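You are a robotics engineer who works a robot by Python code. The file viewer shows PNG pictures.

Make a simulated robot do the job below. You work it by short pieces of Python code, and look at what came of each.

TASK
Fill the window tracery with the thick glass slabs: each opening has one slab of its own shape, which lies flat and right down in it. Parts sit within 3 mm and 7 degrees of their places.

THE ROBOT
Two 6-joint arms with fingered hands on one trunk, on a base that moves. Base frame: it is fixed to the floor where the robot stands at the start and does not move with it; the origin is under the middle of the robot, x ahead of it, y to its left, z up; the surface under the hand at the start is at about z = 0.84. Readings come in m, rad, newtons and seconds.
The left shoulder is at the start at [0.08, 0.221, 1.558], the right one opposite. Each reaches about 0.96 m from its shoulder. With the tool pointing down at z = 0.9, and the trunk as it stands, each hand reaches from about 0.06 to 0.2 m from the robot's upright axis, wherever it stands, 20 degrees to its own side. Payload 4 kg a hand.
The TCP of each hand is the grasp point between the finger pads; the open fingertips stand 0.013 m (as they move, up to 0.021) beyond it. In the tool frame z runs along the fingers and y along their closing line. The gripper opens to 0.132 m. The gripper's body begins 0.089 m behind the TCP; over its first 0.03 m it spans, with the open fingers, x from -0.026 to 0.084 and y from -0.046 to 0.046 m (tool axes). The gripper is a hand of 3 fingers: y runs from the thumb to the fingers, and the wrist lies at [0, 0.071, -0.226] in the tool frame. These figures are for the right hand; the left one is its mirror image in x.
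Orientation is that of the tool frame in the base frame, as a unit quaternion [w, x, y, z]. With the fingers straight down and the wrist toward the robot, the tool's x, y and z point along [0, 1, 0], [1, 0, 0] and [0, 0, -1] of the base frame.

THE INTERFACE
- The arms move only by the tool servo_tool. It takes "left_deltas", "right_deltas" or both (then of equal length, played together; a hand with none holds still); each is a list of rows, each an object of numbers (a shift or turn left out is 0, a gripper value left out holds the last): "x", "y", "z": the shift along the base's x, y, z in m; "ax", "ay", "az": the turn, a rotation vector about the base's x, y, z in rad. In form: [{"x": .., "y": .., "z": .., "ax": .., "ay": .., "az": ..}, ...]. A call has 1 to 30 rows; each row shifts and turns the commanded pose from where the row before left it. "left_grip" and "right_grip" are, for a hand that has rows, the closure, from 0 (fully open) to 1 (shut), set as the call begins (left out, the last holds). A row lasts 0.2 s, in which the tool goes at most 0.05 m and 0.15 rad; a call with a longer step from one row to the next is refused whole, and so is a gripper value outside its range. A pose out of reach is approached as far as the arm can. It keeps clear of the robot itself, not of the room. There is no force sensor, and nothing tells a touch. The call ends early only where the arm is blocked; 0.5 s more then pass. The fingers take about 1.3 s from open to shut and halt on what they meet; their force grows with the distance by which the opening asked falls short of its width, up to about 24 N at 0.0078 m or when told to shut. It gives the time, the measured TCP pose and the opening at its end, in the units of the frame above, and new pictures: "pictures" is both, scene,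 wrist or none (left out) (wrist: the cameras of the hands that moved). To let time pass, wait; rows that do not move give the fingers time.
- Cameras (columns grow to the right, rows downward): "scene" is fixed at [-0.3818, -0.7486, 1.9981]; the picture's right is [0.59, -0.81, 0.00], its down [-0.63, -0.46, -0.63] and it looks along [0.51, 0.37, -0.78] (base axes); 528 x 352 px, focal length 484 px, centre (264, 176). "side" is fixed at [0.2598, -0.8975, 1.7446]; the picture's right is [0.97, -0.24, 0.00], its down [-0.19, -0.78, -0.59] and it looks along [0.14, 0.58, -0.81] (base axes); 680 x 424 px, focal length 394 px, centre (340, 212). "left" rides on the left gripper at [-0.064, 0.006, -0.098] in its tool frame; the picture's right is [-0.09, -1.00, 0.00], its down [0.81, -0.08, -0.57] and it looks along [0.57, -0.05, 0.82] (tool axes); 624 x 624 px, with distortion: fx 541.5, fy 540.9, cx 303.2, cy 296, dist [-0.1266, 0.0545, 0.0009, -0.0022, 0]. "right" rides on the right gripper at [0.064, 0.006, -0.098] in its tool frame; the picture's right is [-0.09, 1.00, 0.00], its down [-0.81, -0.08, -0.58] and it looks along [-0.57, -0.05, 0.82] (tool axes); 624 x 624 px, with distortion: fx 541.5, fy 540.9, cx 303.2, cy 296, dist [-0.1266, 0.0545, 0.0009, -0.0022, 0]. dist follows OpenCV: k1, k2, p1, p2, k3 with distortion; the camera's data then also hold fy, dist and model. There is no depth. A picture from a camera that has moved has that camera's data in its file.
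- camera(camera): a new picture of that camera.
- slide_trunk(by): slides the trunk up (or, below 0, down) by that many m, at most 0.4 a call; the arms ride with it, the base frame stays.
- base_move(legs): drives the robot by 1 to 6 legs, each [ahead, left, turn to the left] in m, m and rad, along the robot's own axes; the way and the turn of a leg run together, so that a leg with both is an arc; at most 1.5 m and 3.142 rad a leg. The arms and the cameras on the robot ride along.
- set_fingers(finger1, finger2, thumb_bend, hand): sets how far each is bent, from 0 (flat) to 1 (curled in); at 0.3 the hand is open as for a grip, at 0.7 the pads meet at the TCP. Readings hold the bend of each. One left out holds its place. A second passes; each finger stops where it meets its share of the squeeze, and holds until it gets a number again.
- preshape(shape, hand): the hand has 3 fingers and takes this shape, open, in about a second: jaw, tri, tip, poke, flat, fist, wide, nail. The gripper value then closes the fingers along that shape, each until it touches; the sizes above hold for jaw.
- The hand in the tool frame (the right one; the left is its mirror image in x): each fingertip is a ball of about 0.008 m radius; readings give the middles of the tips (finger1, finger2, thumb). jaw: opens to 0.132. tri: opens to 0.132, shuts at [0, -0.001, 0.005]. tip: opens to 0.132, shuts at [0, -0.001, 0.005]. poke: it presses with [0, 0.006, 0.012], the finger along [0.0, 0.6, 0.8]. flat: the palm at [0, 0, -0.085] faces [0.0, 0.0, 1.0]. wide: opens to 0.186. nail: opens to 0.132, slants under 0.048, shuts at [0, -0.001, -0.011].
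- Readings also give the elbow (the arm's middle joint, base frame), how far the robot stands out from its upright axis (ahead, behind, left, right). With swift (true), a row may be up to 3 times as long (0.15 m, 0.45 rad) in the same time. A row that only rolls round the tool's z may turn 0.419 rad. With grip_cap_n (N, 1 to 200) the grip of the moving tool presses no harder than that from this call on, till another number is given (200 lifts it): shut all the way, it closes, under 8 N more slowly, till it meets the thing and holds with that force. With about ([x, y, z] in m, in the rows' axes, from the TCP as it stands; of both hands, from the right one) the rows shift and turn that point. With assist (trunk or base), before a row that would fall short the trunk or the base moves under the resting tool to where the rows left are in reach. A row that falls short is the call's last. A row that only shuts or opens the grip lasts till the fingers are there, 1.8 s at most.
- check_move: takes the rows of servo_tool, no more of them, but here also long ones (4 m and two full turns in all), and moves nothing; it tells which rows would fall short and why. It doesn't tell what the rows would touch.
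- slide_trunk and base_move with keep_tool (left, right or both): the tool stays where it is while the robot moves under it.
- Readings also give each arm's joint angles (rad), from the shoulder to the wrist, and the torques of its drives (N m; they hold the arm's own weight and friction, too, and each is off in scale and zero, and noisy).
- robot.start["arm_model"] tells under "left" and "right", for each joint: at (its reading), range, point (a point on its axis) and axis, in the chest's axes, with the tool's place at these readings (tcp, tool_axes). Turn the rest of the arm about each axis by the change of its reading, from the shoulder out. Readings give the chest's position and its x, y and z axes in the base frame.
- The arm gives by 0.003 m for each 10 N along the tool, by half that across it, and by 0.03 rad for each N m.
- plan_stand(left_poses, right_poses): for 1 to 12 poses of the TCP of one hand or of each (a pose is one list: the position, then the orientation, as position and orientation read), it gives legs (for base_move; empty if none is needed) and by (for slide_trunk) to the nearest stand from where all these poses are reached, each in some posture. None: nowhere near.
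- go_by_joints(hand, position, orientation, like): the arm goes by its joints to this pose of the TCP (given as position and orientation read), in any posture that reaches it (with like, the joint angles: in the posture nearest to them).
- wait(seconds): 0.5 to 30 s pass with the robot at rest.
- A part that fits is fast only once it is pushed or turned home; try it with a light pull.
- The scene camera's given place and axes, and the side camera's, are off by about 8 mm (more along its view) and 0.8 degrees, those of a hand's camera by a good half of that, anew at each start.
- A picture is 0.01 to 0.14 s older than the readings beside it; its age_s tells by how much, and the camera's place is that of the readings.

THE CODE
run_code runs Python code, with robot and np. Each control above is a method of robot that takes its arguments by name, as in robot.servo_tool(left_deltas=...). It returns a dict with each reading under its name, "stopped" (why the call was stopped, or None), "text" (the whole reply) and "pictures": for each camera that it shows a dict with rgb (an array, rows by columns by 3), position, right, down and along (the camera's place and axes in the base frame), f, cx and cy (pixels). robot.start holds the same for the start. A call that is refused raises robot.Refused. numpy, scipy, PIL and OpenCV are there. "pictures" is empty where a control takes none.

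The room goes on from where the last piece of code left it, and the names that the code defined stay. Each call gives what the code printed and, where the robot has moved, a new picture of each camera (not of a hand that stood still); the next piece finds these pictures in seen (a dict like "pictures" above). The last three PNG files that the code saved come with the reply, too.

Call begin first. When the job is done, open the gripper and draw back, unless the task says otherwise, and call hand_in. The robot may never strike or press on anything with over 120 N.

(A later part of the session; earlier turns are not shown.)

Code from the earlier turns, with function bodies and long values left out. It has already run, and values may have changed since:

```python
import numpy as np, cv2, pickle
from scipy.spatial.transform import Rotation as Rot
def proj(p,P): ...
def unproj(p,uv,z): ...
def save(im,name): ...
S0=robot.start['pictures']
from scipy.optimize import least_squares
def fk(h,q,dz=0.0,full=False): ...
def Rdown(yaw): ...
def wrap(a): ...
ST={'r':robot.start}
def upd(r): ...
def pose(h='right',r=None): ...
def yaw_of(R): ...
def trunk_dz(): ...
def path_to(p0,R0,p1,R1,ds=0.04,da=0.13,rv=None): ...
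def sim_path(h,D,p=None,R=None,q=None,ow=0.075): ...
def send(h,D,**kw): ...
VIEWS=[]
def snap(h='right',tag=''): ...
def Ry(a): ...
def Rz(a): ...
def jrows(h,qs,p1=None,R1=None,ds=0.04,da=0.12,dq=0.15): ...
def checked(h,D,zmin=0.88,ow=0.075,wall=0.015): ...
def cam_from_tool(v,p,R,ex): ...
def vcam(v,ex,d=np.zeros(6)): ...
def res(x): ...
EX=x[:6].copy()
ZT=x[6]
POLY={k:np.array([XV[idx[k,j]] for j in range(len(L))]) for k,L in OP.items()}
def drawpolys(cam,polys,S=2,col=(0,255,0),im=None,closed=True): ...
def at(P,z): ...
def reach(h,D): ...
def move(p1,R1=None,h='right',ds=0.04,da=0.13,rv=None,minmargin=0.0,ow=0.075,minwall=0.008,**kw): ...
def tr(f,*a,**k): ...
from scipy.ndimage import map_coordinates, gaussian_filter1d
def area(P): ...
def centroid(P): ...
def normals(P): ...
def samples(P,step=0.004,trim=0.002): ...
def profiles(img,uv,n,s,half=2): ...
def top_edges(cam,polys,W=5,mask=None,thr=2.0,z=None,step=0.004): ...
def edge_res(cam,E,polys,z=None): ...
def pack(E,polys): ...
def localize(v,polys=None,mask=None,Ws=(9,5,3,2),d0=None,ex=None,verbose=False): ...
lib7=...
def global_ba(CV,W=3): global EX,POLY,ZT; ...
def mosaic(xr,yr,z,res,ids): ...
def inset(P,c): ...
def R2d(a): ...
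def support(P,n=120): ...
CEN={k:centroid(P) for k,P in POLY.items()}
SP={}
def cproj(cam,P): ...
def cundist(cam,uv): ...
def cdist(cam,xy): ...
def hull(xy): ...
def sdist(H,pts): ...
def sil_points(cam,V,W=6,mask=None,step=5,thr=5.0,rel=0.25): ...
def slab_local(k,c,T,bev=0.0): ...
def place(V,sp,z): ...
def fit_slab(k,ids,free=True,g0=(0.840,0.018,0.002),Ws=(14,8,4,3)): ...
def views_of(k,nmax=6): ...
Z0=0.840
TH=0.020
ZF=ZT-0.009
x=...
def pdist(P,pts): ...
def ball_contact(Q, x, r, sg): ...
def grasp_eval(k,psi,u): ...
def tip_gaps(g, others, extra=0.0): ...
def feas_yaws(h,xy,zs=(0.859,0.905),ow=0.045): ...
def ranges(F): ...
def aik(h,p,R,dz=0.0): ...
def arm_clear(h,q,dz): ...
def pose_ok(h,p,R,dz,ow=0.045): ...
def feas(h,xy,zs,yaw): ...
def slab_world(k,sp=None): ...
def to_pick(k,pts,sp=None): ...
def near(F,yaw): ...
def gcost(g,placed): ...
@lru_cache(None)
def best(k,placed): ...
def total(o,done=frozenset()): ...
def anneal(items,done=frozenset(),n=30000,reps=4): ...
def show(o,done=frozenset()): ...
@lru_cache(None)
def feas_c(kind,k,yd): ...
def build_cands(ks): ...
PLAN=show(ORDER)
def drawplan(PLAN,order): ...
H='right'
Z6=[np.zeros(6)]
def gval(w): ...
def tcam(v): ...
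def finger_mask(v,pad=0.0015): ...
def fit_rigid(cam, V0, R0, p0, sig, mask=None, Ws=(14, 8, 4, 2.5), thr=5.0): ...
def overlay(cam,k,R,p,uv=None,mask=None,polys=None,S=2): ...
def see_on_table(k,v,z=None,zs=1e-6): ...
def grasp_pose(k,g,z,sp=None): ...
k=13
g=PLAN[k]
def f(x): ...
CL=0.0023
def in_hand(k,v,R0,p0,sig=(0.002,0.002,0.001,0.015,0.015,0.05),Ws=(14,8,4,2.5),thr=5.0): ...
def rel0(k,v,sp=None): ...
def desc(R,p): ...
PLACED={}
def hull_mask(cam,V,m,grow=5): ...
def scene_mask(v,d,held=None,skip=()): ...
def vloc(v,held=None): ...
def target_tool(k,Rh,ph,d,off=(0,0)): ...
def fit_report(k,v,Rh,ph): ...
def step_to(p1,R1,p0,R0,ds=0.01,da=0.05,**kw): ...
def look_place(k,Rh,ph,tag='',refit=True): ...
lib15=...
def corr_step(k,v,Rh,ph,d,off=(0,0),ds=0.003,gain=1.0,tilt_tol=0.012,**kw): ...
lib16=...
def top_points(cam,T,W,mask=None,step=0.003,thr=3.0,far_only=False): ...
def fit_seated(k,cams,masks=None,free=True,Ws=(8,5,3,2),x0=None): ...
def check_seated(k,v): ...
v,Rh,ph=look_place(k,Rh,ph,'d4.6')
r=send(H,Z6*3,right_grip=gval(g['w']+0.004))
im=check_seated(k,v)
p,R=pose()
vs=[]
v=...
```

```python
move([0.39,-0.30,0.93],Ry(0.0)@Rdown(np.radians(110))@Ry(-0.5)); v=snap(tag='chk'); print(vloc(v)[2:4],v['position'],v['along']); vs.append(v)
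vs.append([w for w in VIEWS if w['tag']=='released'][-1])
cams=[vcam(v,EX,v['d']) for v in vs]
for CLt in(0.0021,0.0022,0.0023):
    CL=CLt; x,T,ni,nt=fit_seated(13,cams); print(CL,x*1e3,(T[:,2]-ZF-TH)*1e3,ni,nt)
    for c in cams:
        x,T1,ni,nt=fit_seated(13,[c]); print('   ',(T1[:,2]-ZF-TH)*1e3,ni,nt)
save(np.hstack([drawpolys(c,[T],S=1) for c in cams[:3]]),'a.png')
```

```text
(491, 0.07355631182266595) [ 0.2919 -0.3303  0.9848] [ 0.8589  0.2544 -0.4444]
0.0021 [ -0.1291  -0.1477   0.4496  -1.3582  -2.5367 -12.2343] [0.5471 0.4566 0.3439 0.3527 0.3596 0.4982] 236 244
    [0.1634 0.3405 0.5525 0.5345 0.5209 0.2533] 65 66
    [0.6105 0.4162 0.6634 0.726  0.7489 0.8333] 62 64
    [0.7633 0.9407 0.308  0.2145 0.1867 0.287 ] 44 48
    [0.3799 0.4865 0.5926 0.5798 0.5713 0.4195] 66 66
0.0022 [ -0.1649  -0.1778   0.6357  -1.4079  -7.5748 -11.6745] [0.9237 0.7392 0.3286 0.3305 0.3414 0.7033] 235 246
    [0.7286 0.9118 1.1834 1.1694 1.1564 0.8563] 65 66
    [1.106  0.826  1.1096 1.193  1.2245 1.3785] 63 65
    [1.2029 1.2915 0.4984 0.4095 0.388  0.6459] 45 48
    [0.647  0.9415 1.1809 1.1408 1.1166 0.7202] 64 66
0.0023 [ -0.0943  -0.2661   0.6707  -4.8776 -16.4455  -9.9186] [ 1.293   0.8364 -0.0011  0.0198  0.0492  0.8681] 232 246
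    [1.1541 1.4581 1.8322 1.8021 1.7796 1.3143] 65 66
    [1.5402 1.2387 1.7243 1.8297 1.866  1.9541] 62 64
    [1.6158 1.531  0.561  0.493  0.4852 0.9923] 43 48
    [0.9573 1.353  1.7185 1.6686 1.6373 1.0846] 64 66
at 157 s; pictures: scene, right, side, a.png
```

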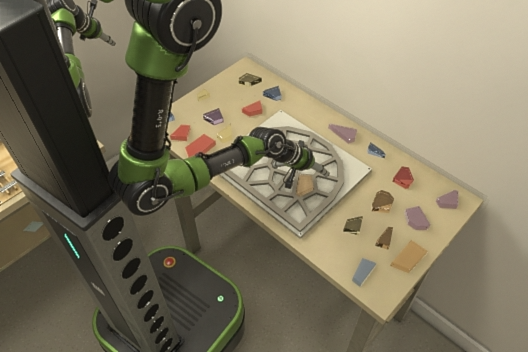

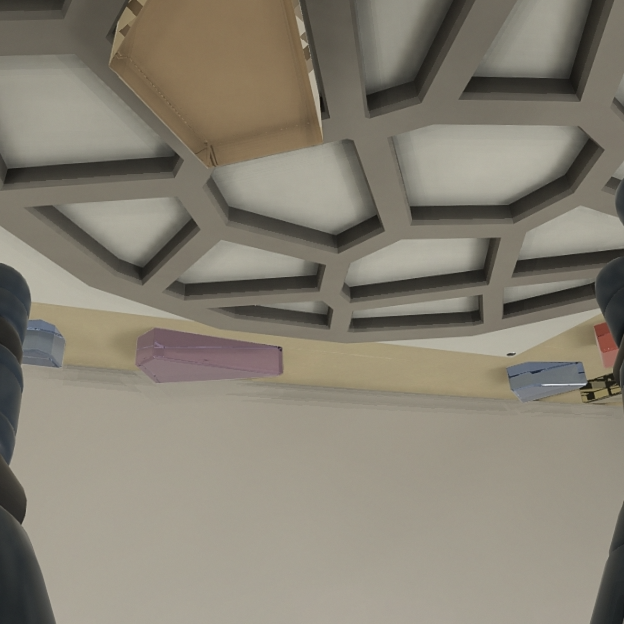

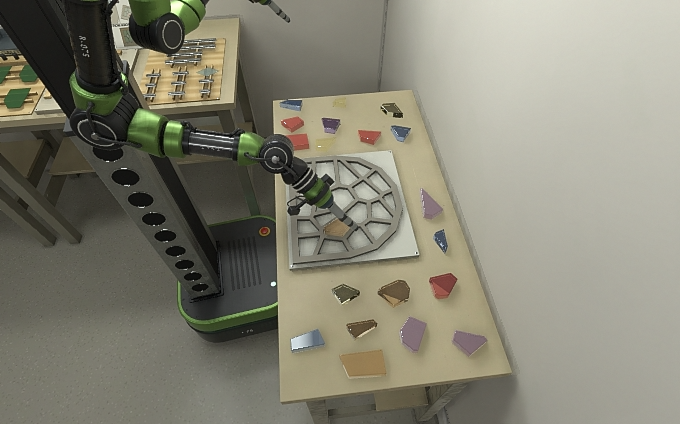

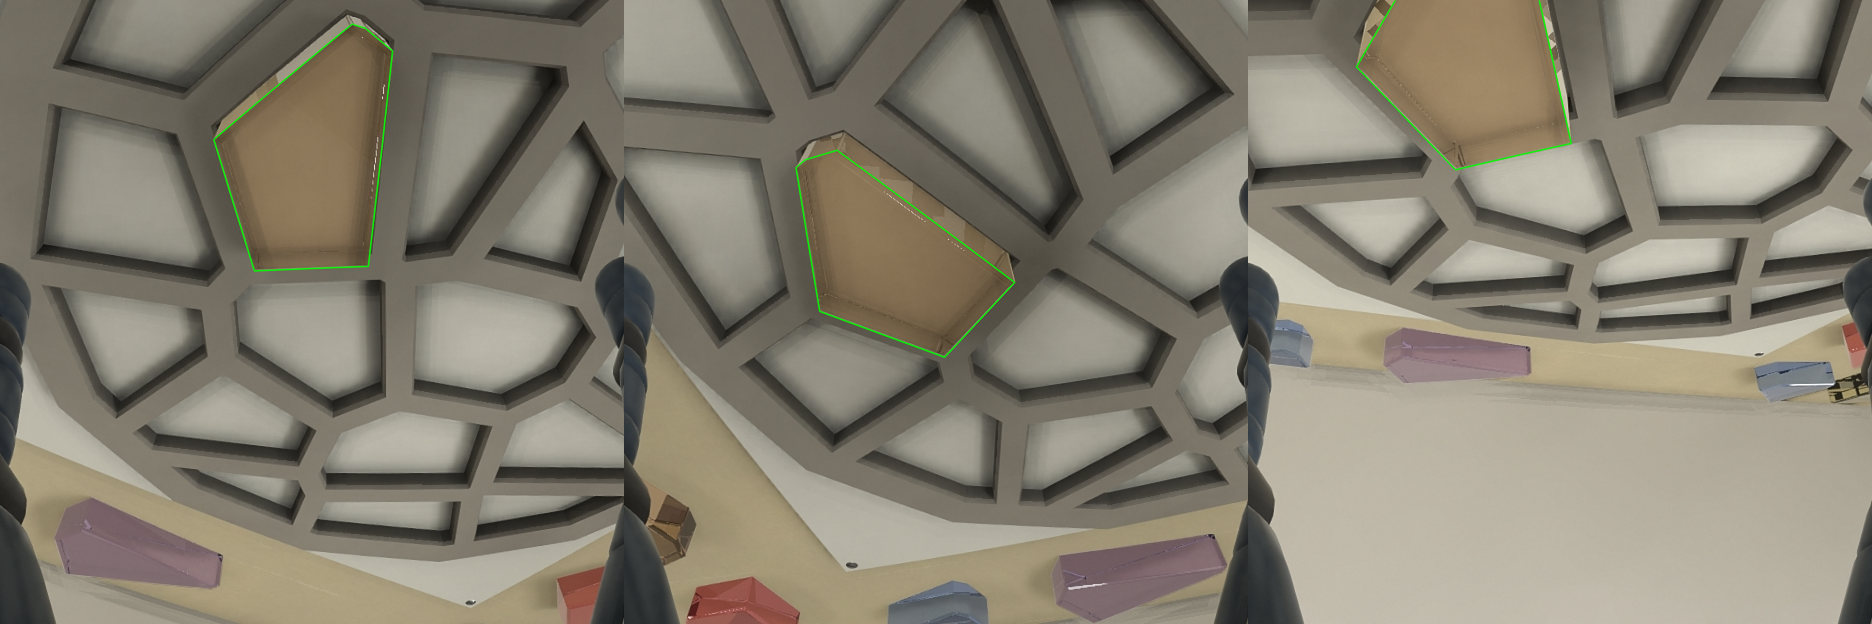

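```python
CL=0.00215; ZF=ZT-0.0087; TH=0.0201
print('trunk',trunk_dz())
for x in(0.52,0.54,0.56,0.58):
    for z in(0.91,0.92,0.93):
        out=[]
        for tl in(0,-0.15,-0.3):
            r=[pose_ok('right',np.array([x,-0.22,z]),Ry(tl)@Rdown(np.radians(y)),0.018) for y in range(-90,91,15)]
            out.append((round(float(min(a[0] for a in r)),3),round(float(min(a[1] for a in r)),3)))
        print(x,z,out)
```

```text
trunk 0.018100000000000005
0.52 0.91 [(-0.038, 0.085), (0.024, 0.119), (0.126, 0.154)]
0.52 0.92 [(-0.076, 0.085), (-0.009, 0.119), (0.095, 0.154)]
0.52 0.93 [(-0.111, 0.085), (-0.041, 0.119), (0.064, 0.154)]
0.54 0.91 [(0.012, 0.065), (0.055, 0.099), (0.146, 0.134)]
0.54 0.92 [(-0.03, 0.065), (0.02, 0.099), (0.114, 0.134)]
0.54 0.93 [(-0.069, 0.065), (-0.013, 0.099), (0.083, 0.134)]
0.56 0.91 [(0.084, 0.045), (0.093, 0.08), (0.171, 0.115)]
0.56 0.92 [(0.033, 0.045), (0.056, 0.08), (0.138, 0.115)]
0.56 0.93 [(-0.012, 0.045), (0.021, 0.08), (0.106, 0.115)]
0.58 0.91 [(-9.0, 0.0), (0.144, 0.06), (0.203, 0.095)]
0.58 0.92 [(0.139, 0.026), (0.103, 0.06), (0.168, 0.095)]
0.58 0.93 [(0.072, 0.026), (0.064, 0.06), (0.135, 0.095)]
at 157 s; pictures: none, as the robot has not moved
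```

```python
lib17=r'''
SH=np.array([0.076,-0.221]); DZTOP=0.018
def azim(p): return np.arctan2(p[1]-SH[1],p[0]-SH[0])
def tilted(yaw,tl,az): return Rz(az)@Ry(-tl)@Rz(-az)@Rdown(yaw)
def rel_of(p,R,dz):
    # yaw relative to the arm's azimuth, signed by the wrist's side
    y=np.arctan2(R[1,1]+R[0,0],R[0,1]-R[1,0]); rel=wrap(y-azim(p)); q=aik(H,p,R,dz)
    if q is not None and abs(rel)>2.0 and rel*q[6]>0: rel-=np.sign(rel)*2*np.pi
    return rel
def plan_path(p1,R1,dz,p0=None,R0=None,vias=None,ow=0.06,mm=0.05):
    if p0 is None: p0,R0=pose()
    r0,r1=rel_of(p0,R0,dz),rel_of(p1,R1,dz)
    if vias is None:
        X=np.array([0.545,-0.22,0.925])
        vias=[(X,np.sign(r0)*1.3),(X,np.sign(r1)*1.3)] if r0*r1<0 else []
    W=[(p0,r0)]+list(vias)+[(p1,r1)]; S=[W[0]]
    for (a,ra),(b,rb) in zip(W[:-1],W[1:]):
        n=max(1,int(np.ceil(np.linalg.norm(b-a)/0.032)),int(np.ceil((abs(rb-ra)+abs(wrap(azim(b)-azim(a))))/0.10)))
        S+=[(a+(b-a)*t,ra+(rb-ra)*t) for t in np.linspace(0,1,n+1)[1:]]
    n=len(S); tl=np.zeros(n)
    for i in range(1,n-1):
        p,r=S[i]; az=azim(p); bestm=(-99,0)
        for t in np.arange(0,0.62,0.04):
            m,w,q=pose_ok(H,p,tilted(r+az,t,az),dz,ow); sc=min(m-mm,(w-0.02)*5)
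            if sc>bestm[0]: bestm=(sc,t)
            if sc>=0: break
        tl[i]=bestm[1]
    ii=np.arange(n); tl=np.max(tl[None,:]-0.05*np.abs(ii[:,None]-ii[None,:]),1).clip(0); tl=np.minimum(tl,0.09*np.minimum(ii,n-1-ii))
    Ps=[]; e0=Rot.from_matrix(R0@Rdown(r0+azim(p0)).T).as_rotvec(); e1=Rot.from_matrix(R1@Rdown(r1+azim(p1)).T).as_rotvec()
    for i,(p,r) in enumerate(S):
        az=azim(p); t=i/(n-1); Ps.append((p,Rot.from_rotvec(e0*(1-t)+e1*t).as_matrix()@tilted(r+az,tl[i],az)))
    D=[]
    for (a,Ra),(b,Rb) in zip(Ps[:-1],Ps[1:]): D+=path_to(a,Ra,b,Rb,0.045,0.145)
    return D,tl.max()
def run_path(D,zmin=0.885,ow=0.06,**kw):
    s=sim_path(H,D,ow=ow)
    if s['margin']<0.005 or s['wall']<0.012 or s['zmin']<zmin or s['jump']>0.7: raise Exception('bad path %s'%s)
    p,R=pose(); pe=p+np.sum(D,0)[:3]
    for i in range(0,len(D),30):
        ok,t=reach(H,D[i:i+30])
        if not ok: raise Exception(t)
        r=send(H,D[i:i+30],**kw)
    if np.linalg.norm(pose()[0]-pe)>0.01: raise Exception('not reached %s'%r['text'][-600:])
def set_trunk(dz):
    by=dz-trunk_dz()
    if abs(by)>0.004: upd(robot.slide_trunk(by=float(by)))
def transit(p1,R1,dz=DZTOP,vias=None,ow=0.06,**kw):
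    p1=np.array(p1,float)
    if dz>trunk_dz(): set_trunk(dz)
    cur=trunk_dz(); up=max(0,cur-dz) if cur-dz>0.004 else 0
    p0,R0=pose()
    if p0[2]<0.915: move(np.r_[p0[:2],0.92],R0,ds=0.02,ow=ow)
    D,tl=plan_path(p1+[0,0,up],R1,cur,vias=vias,ow=ow); run_path(D,ow=ow,**kw)
    if up: set_trunk(dz)
    return tl
def best_dz(xy,yaw,zs=(0.859,0.92)):
    bst=None
    for dz in np.arange(DZTOP,-0.301,-0.02):
        r=[pose_ok(H,np.r_[xy,z],Rdown(yaw),dz) for z in zs]; m=min(a[0] for a in r)
        if m>0:
            q=r[0][2]; sc=min(m,0.15)+min(q[3],0.6)*0.3+dz*0.15
            if bst is None or sc>bst[0]: bst=(sc,dz,m)
    return bst
HAND={}
def approach(k,g,extra=0.016,hz=0.0205,vias=None):
    p,R=grasp_pose(k,g,0.92); b=best_dz(p[:2],yaw_of(R)); print('pick',k,'yaw %.0f'%np.degrees(yaw_of(R)),'dz %.3f margin %.2f'%b[1:])
    ow=g['w']/2+0.02
    send(H,Z6,right_grip=gval(g['w']+extra+0.004))
    transit(p,R,b[1],vias=vias,ow=ow); move(np.r_[p[:2],0.89],R,ds=0.015,ow=ow)
    v=snap(tag='hover%d'%k); sp,z,n,e,im=see_on_table(k,v,zs=0.0007); print(' moved since survey',((sp-SP[k])*[1e3,1e3,57.3]).round(1),'n',n,'e %.2f'%e)
    if n<35 or np.abs(sp-SP[k])[:2].max()>0.004: save(im,'a.png'); raise Exception('slab not where expected')
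    SP[k]=sp; p,R=grasp_pose(k,g,Z0+hz)
    move(p+[0,0,0.012],R,ds=0.012,ow=ow,right_grip=gval(g['w']+extra)); move(p,R,ds=0.006,ow=ow)
    Rw=Rdown(g['psi']).T; pw=Rw@np.r_[CEN[k]-g['c'],-hz]
    for it in range(4):
        v=snap(tag='low%d'%k); Ra,pa=rel0(k,v); Ra,pa,n,e,uv=fit_rigid(tcam(v),slab_local(k,CL,TH),Ra,pa,(0.002,0.002,0.0006,0.002,0.002,0.05),finger_mask(v,0.0005),(10,6,3,2))
        err=pa-pw; print(' low: err',(err*1e3).round(1),'yaw %.1f'%np.degrees(Rot.from_matrix(Ra@Rw.T).as_rotvec()[2]),'z read %.1f'%((v['mp'][2]-Z0)*1e3),n,'%.2f'%e)
        if n<30 or np.abs(err).max()>0.004: save(overlay(tcam(v),k,Ra,pa,uv),'a.png'); raise Exception('low fit odd')
        if (np.abs(err[:2]).max()<0.0011 and abs(err[2])<0.0008) or it==3: break
        send(H,[np.r_[v['mR']@err,0,0,0]])
    HAND.update(k=k,R=Ra,p=pa,g=g); return v
def grab(F=10,lift=0.02):
    k=HAND['k']; g=HAND['g']
    r=send(H,Z6,right_grip=1.0,grip_cap_n=F); v=snap(tag='closed%d'%k)
    Rb,pb,n,e,uv=fit_rigid(tcam(v),slab_local(k,CL,TH),HAND['R'],HAND['p'],(0.002,0.002,0.0006,0.01,0.01,0.05),None,(12,8,4,2))
    print(' before',desc(HAND['R'],HAND['p']));print(' closed',desc(Rb,pb),n,'%.2f'%e,'width %.1f/%.1f'%(ST['r']['right_width']*1e3,g['w']*1e3))
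    if n<40 or abs(ST['r']['right_width']-g['w'])>0.008: save(overlay(tcam(v),k,Rb,pb,uv),'a.png'); raise Exception('grip odd')
    p,R=pose(); step_to(p+[0,0,0.004],R,p,R,ds=0.002); v=snap(tag='lift%d'%k)
    Rc,pc,n,e,uv=fit_rigid(tcam(v),slab_local(k,CL,TH),Rb,pb,(0.002,0.002,0.002,0.03,0.03,0.05),None,(12,8,4,2))
    if np.abs(pc-pb).max()>0.002 or Rot.from_matrix(Rc@Rb.T).magnitude()>0.05: print(' lifted',desc(Rc,pc)); HAND.update(R=Rc,p=pc); save(overlay(tcam(v),k,Rc,pc,uv),'a.png'); raise Exception('slips')
    step_to(p+[0,0,lift-0.004],R,p,R,ds=0.006); v=snap(tag='lift%d'%k)
    Rc,pc,n,e,uv=fit_rigid(tcam(v),slab_local(k,CL,TH),Rc,pc,(0.002,0.002,0.001,0.02,0.02,0.05),None,(8,4,2))
    print(' lifted',desc(Rc,pc),n,'%.2f'%e); HAND.update(R=Rc,p=pc); HAND['im']=overlay(tcam(v),k,Rc,pc,uv)
    if np.abs(pc-pb).max()>0.002 or Rot.from_matrix(Rc@Rb.T).magnitude()>0.06: save(HAND['im'],'a.png'); raise Exception('slips')
def carry(vias=None,dh=0.024):
    k=HAND['k']; Rh,ph=HAND['R'],HAND['p']; ow=HAND['g']['w']/2+0.012
    pt,Rt=target_tool(k,Rh,ph,dh); tl=transit(np.r_[pt[:2],0.92],Rt,vias=vias,ow=ow); move(pt,Rt,ds=0.012,ow=ow)
    v=snap(); R2,p2,n,e,uv=fit_rigid(tcam(v),slab_local(k,CL,TH),Rh,ph,(0.001,0.001,0.0006,0.015,0.015,0.03),None,(8,5,3,2))
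    v,Rh,ph=look_place(k,R2,p2,'hover'); HAND.update(R=Rh,p=ph,v=v)
def lower(ds_,tol=1.2,off=(0,0)):
    k=HAND['k']
    for d in ds_:
        for it in range(4):
            corr_step(k,HAND['v'],HAND['R'],HAND['p'],d,off=off,ds=0.004 if d>0.0105 else 0.002); v,Rh,ph=look_place(k,HAND['R'],HAND['p'],'d%.1f'%(d*1e3)); HAND.update(R=Rh,p=ph,v=v)
            if v['nloc']<40: save(v['ov'](),'a.png'); raise Exception('poor localization')
            if v['rep']['rim']>=tol or d<0.0085: break
        if v['rep']['rim']<(tol if d>=0.0085 else 0.7) or v['rep']['d']-d*1e3>2.0: save(v['ov'](),'a.png'); raise Exception('not going in')
def release(extra=0.005,up=True):
    k=HAND['k']; g=HAND['g']
    r=send(H,Z6*3,right_grip=gval(g['w']+extra)); PLACED[k]=np.r_[CEN[k],0]
    p,R=pose(); step_to(p+[0,0,0.025],R,p,R,ds=0.007)
    v=snap(tag='seated%d'%k); im=check_seated(k,v); save(cv2.resize(im,(936,936),interpolation=cv2.INTER_AREA),'a.png'); HAND.clear()
'''
open('lib17.py','w').write(lib17); exec(lib17)
print(unproj(S0['side'],[(237,15),(237,100)],0.84))
qL2=np.array([1.0,0.15,0,2.2,0.5,-1.4,0.8]); print(fk('left',qL2,trunk_dz(),True)[0],fk('left',qL2,trunk_dz(),True)[2])
D=jrows('left',[qL2]); print(checked('left',D)); send('left',D)
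move([0.39,-0.30,0.94],Rdown(np.radians(100)))
k=1; approach(k,PLAN[k]); grab(F=14); save(HAND['im'],'a.png')
```

```text
[[0.2292 0.9287 0.84  ]
 [0.1768 0.3233 0.84  ]]
[0.4293 0.6885 1.3452] [[0.0803 0.2206 1.6803]
 [0.0804 0.2206 1.5767]
 [0.0894 0.2348 1.4654]
 [0.1309 0.2993 1.2116]
 [0.1873 0.3873 1.2616]
 [0.2767 0.5265 1.4251]
 [0.3321 0.5515 1.3904]]
{'margin': np.float64(0.366), 'wall': np.float64(0.365), 'zmin': np.float64(1.049), 'jump': np.float64(0.05), 'q': array([ 1.  ,  0.15,  0.  ,  2.2 ,  0.5 , -1.4 ,  0.8 ])}
pick 1 yaw 82 dz 0.018 margin 0.61
 moved since survey [ 0.8 -0.6 -0.3] n 123 e 0.27
 low: err [ 0.3 -0.4  0.6] yaw -0.1 z read 20.7 178 0.25
 before p [ 0.3  0.3 21.1] tilt [ 0.1 -0. ] yaw -99.1
 closed p [ 0.2  0.6 21. ] tilt [ 0.2 -0.3] yaw -99.2 194 0.36 width 46.3/49.7
 lifted p [ 0.2  0.6 21. ] tilt [0.5 0.2] yaw -99.1 193 0.21
at 177 s; pictures: scene, right, left, side, a.png
```

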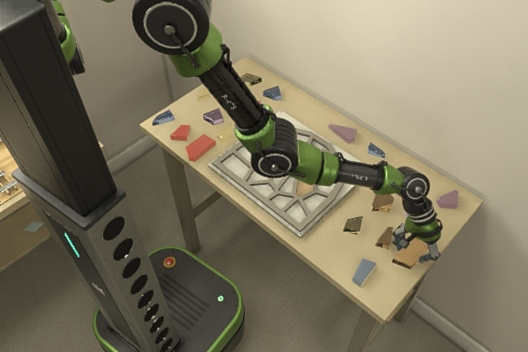

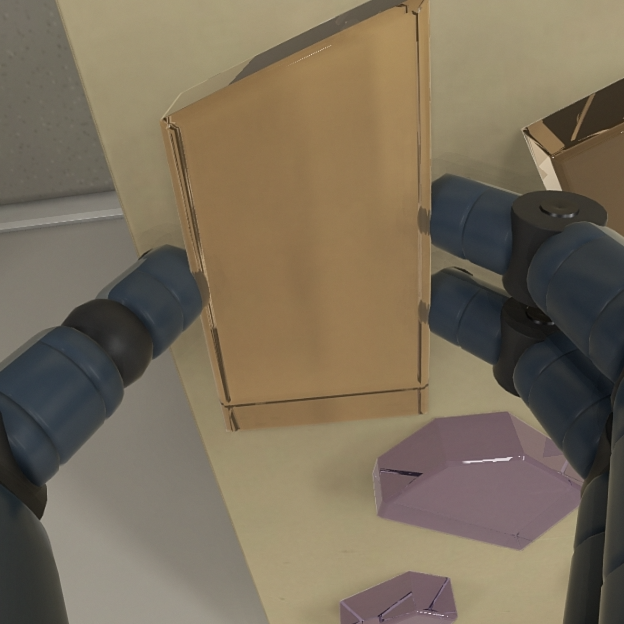

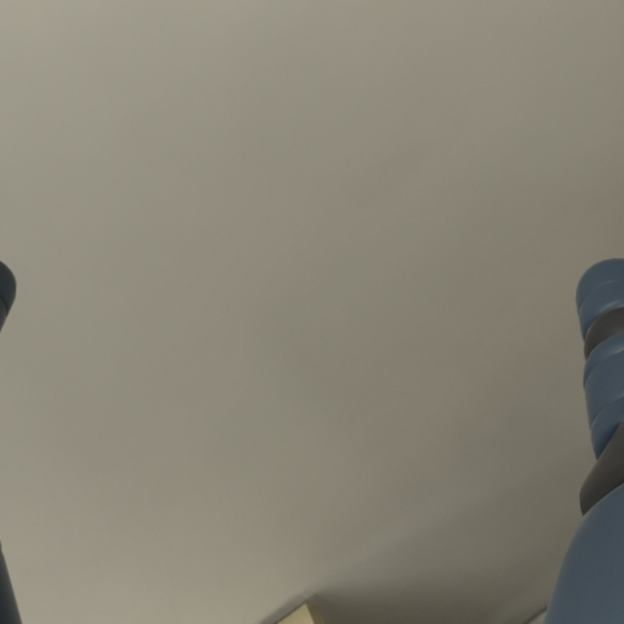

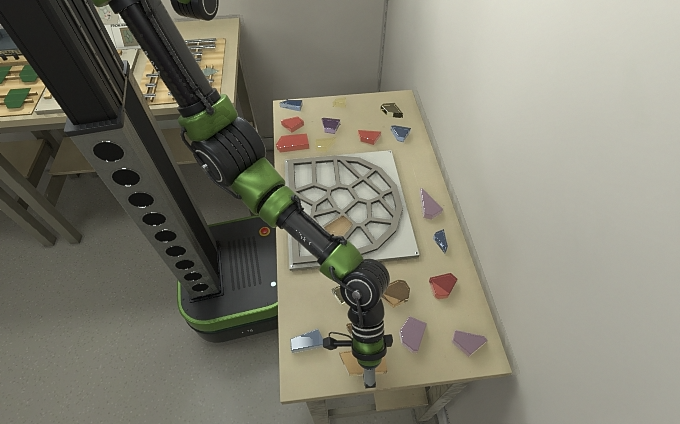

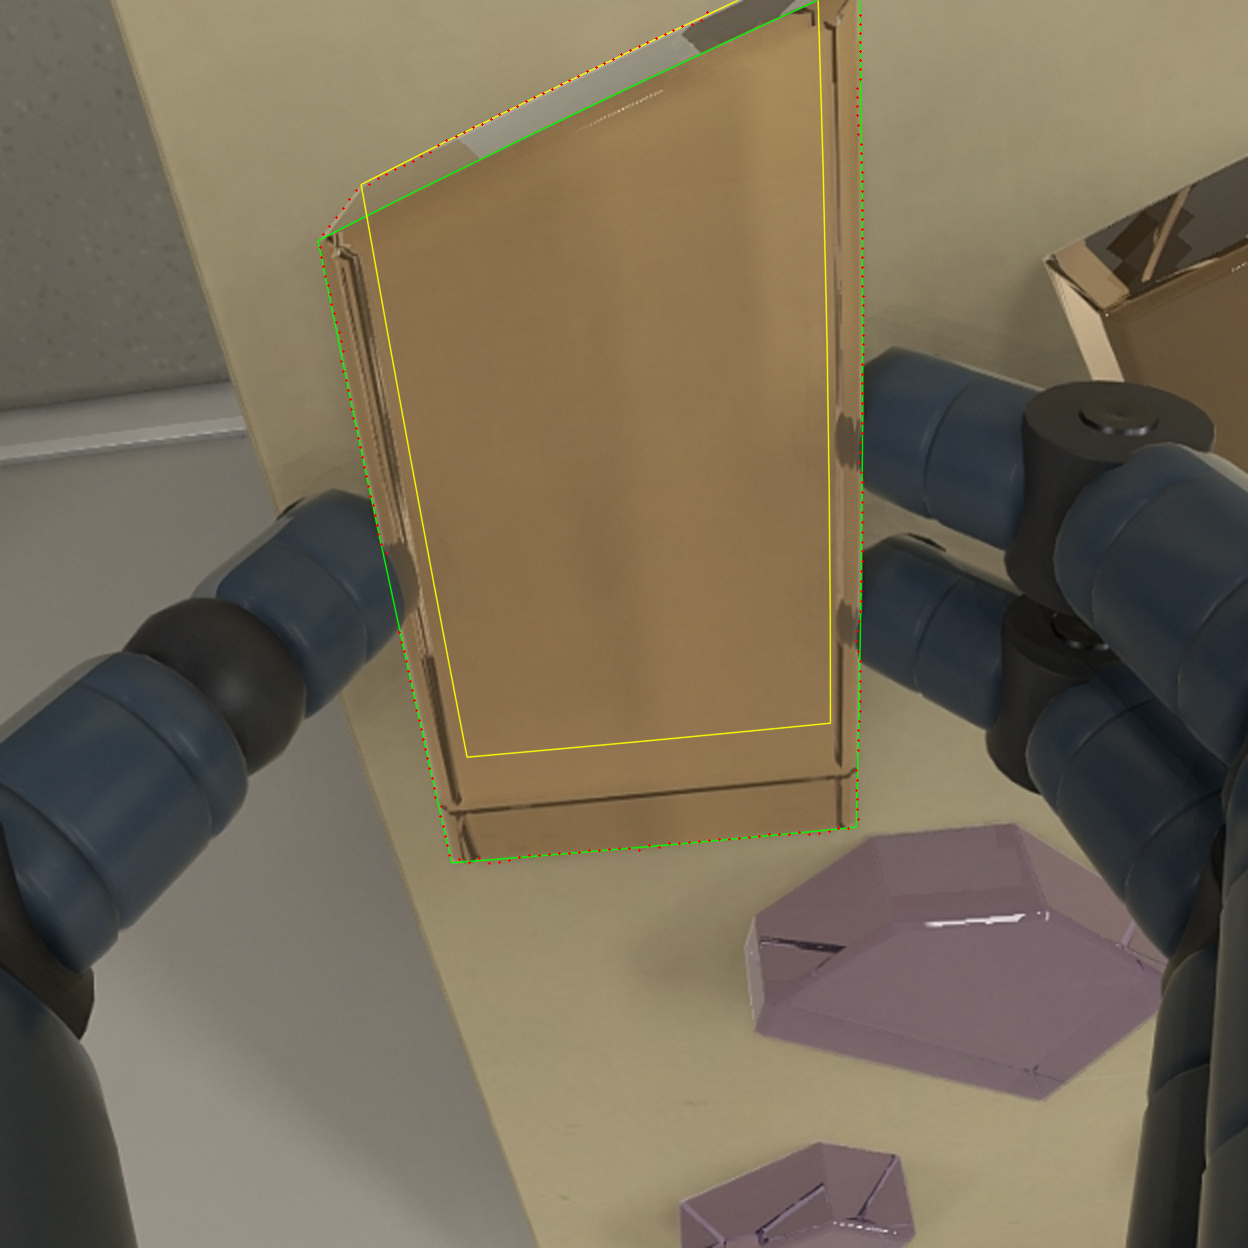

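```python
carry(); lower([0.012,0.0075,0.0035]); save(HAND['v']['ov'](),'a.png')
```

```text
hover loc n 33 e 0.07 d [ 0.5 -0.5  0.3  0.  -0.1 -1.1] | hand p [ 0.4  0.3 21.7] tilt [0.5 1.1] yaw -99.2 180 0.14 | {'off': array([-0.8 ,  0.72]), 'yaw': 0.12, 'tilt': array([-0.8,  0. ]), 'd': 24.5, 'rim': 1.17, 'low': 24.1}
d12.0 loc n 32 e 0.06 d [ 0.1  0.3  0.4 -0.1 -0.1  0.9] | hand p [-0.2  0.4 21.7] tilt [0.3 0.8] yaw -99.1 198 0.22 | {'off': array([0.9 , 0.38]), 'yaw': -0.44, 'tilt': array([-0. ,  0.7]), 'd': 12.6, 'rim': 0.99, 'low': 12.0}
Traceback (most recent call last):
  File "code40", line 2, in <module>
    carry(); lower([0.012,0.0075,0.0035]); save(HAND['v']['ov'](),'a.png')
             ~~~~~^^^^^^^^^^^^^^^^^^^^^^^
Exception: poor localization
at 193 s; pictures: scene, right, side, a.png
```

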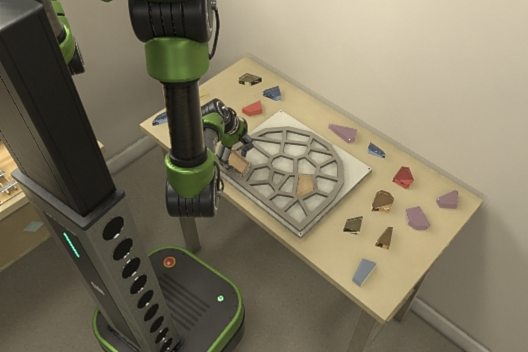

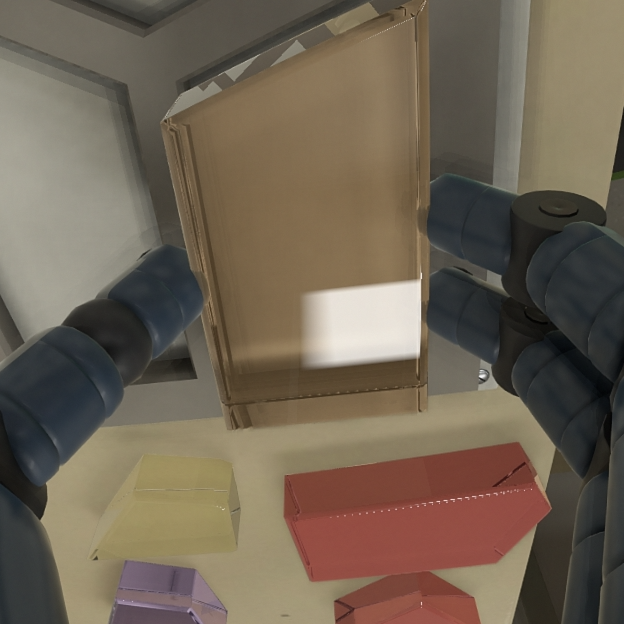

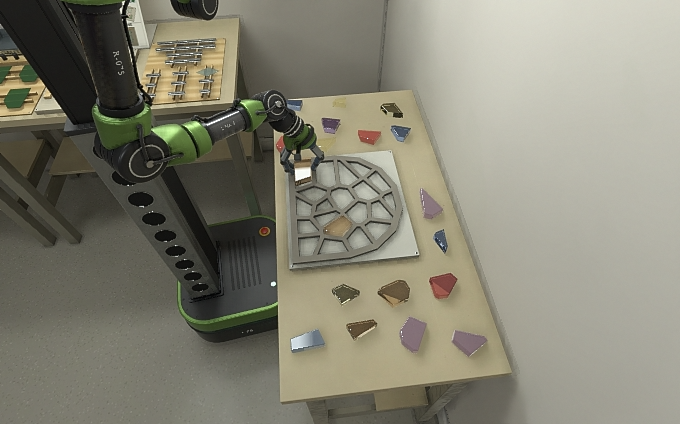

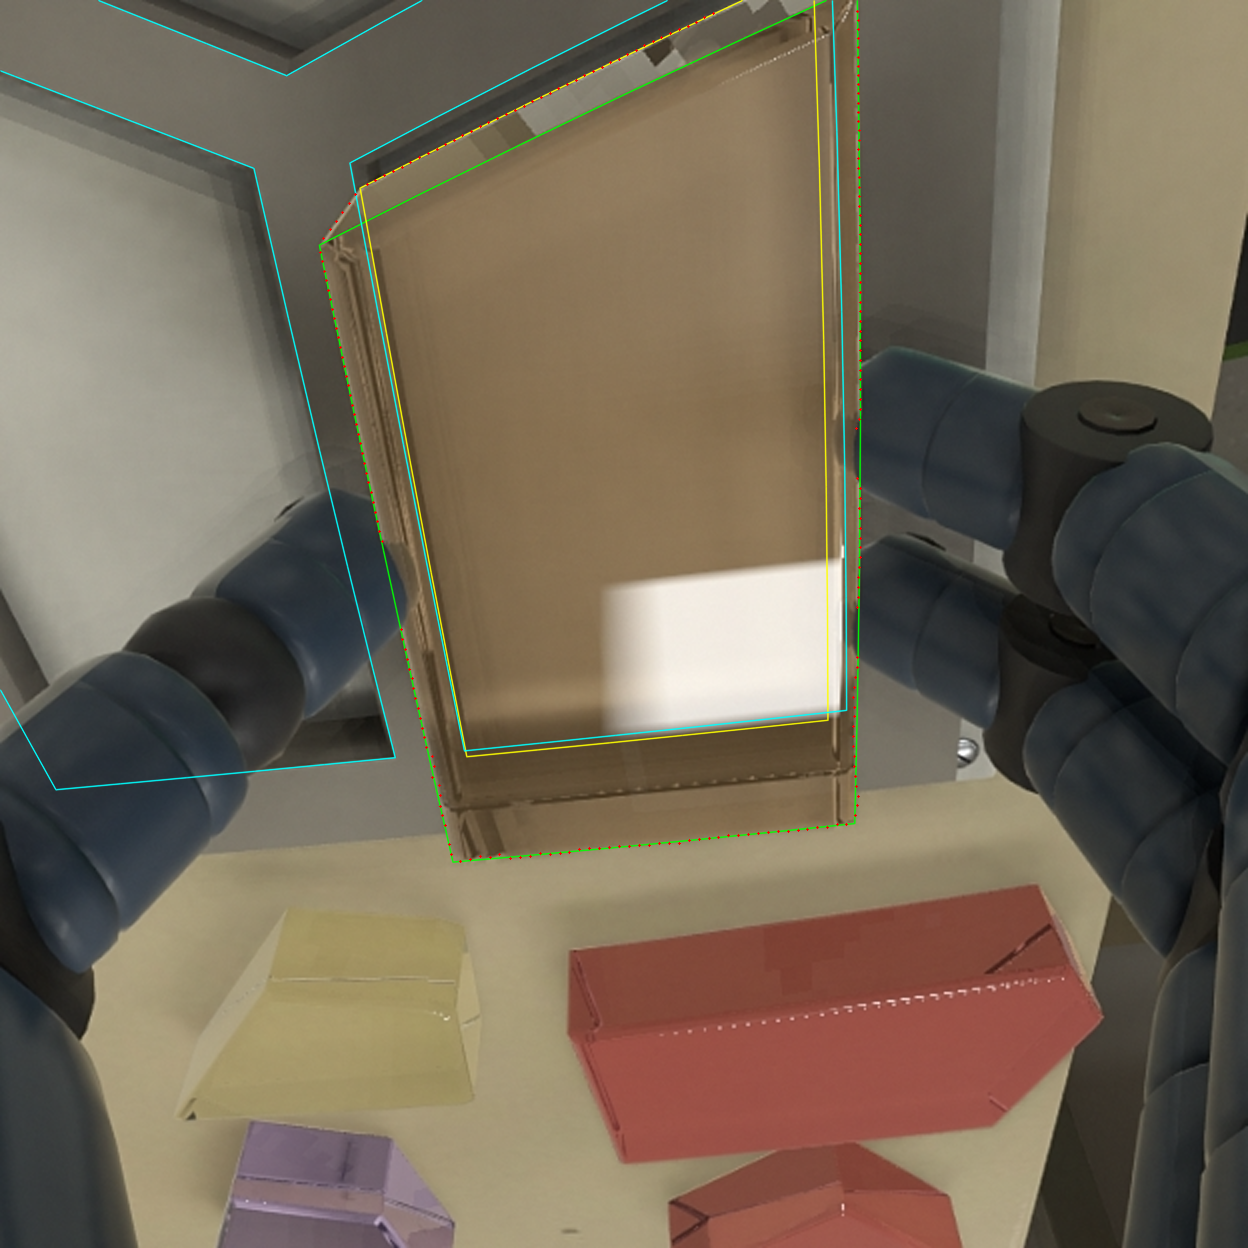

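```python
lib7=lib7.replace("thr=2.0,z=None,step=0.004","thr=2.0,z=None,step=0.002"); open('lib7.py','w').write(lib7); exec(lib7)
lower([0.011,0.007,0.0025]); save(HAND['v']['ov'](),'b.png'); release()
```

```text
d11.0 loc n 63 e 0.08 d [ 1.2  0.5 -0.2 -0.4  0.2 -0.5] | hand p [-0.3  0.4 21.7] tilt [0.4 0.7] yaw -99.1 194 0.24 | {'off': array([-0.87,  0.28]), 'yaw': 0.1, 'tilt': array([0.1, 0.6]), 'd': 10.2, 'rim': 1.18, 'low': 9.8}
d11.0 loc n 66 e 0.08 d [-0.1  0.3  0.2 -0.2  0.1 -0.4] | hand p [-0.3  0.4 21.7] tilt [0.4 0.6] yaw -99.2 204 0.24 | {'off': array([-0.09, -0.46]), 'yaw': 0.1, 'tilt': array([0.2, 0.5]), 'd': 11.0, 'rim': 1.65, 'low': 10.5}
d7.0 loc n 66 e 0.09 d [ 0.9  0.3 -0.1 -0.5  0.2 -0.3] | hand p [-0.3  0.4 21.7] tilt [0.4 0.6] yaw -99.1 197 0.24 | {'off': array([0.94, 0.17]), 'yaw': 0.09, 'tilt': array([0.3, 0.5]), 'd': 7.7, 'rim': 1.2, 'low': 7.2}
d2.5 loc n 53 e 0.06 d [ 0.5 -0.1 -0.3 -0.4  0.1  0.2] | hand p [-0.2  0.3 21.8] tilt [0.1 0.7] yaw -99.1 178 0.19 | {'off': array([-0.27,  0.  ]), 'yaw': 0.07, 'tilt': array([0.3, 0.8]), 'd': 2.1, 'rim': 1.83, 'low': 1.4}
seated 1 loc 60 0.04 flat fit: off [0.15 0.2 ] yaw 0.19 inl 78/88 | free: dz corners [ 0.7 -0.2 -1.   0.1] inl 86/88
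at 202 s; pictures: scene, right, side, b.png, a.png
```

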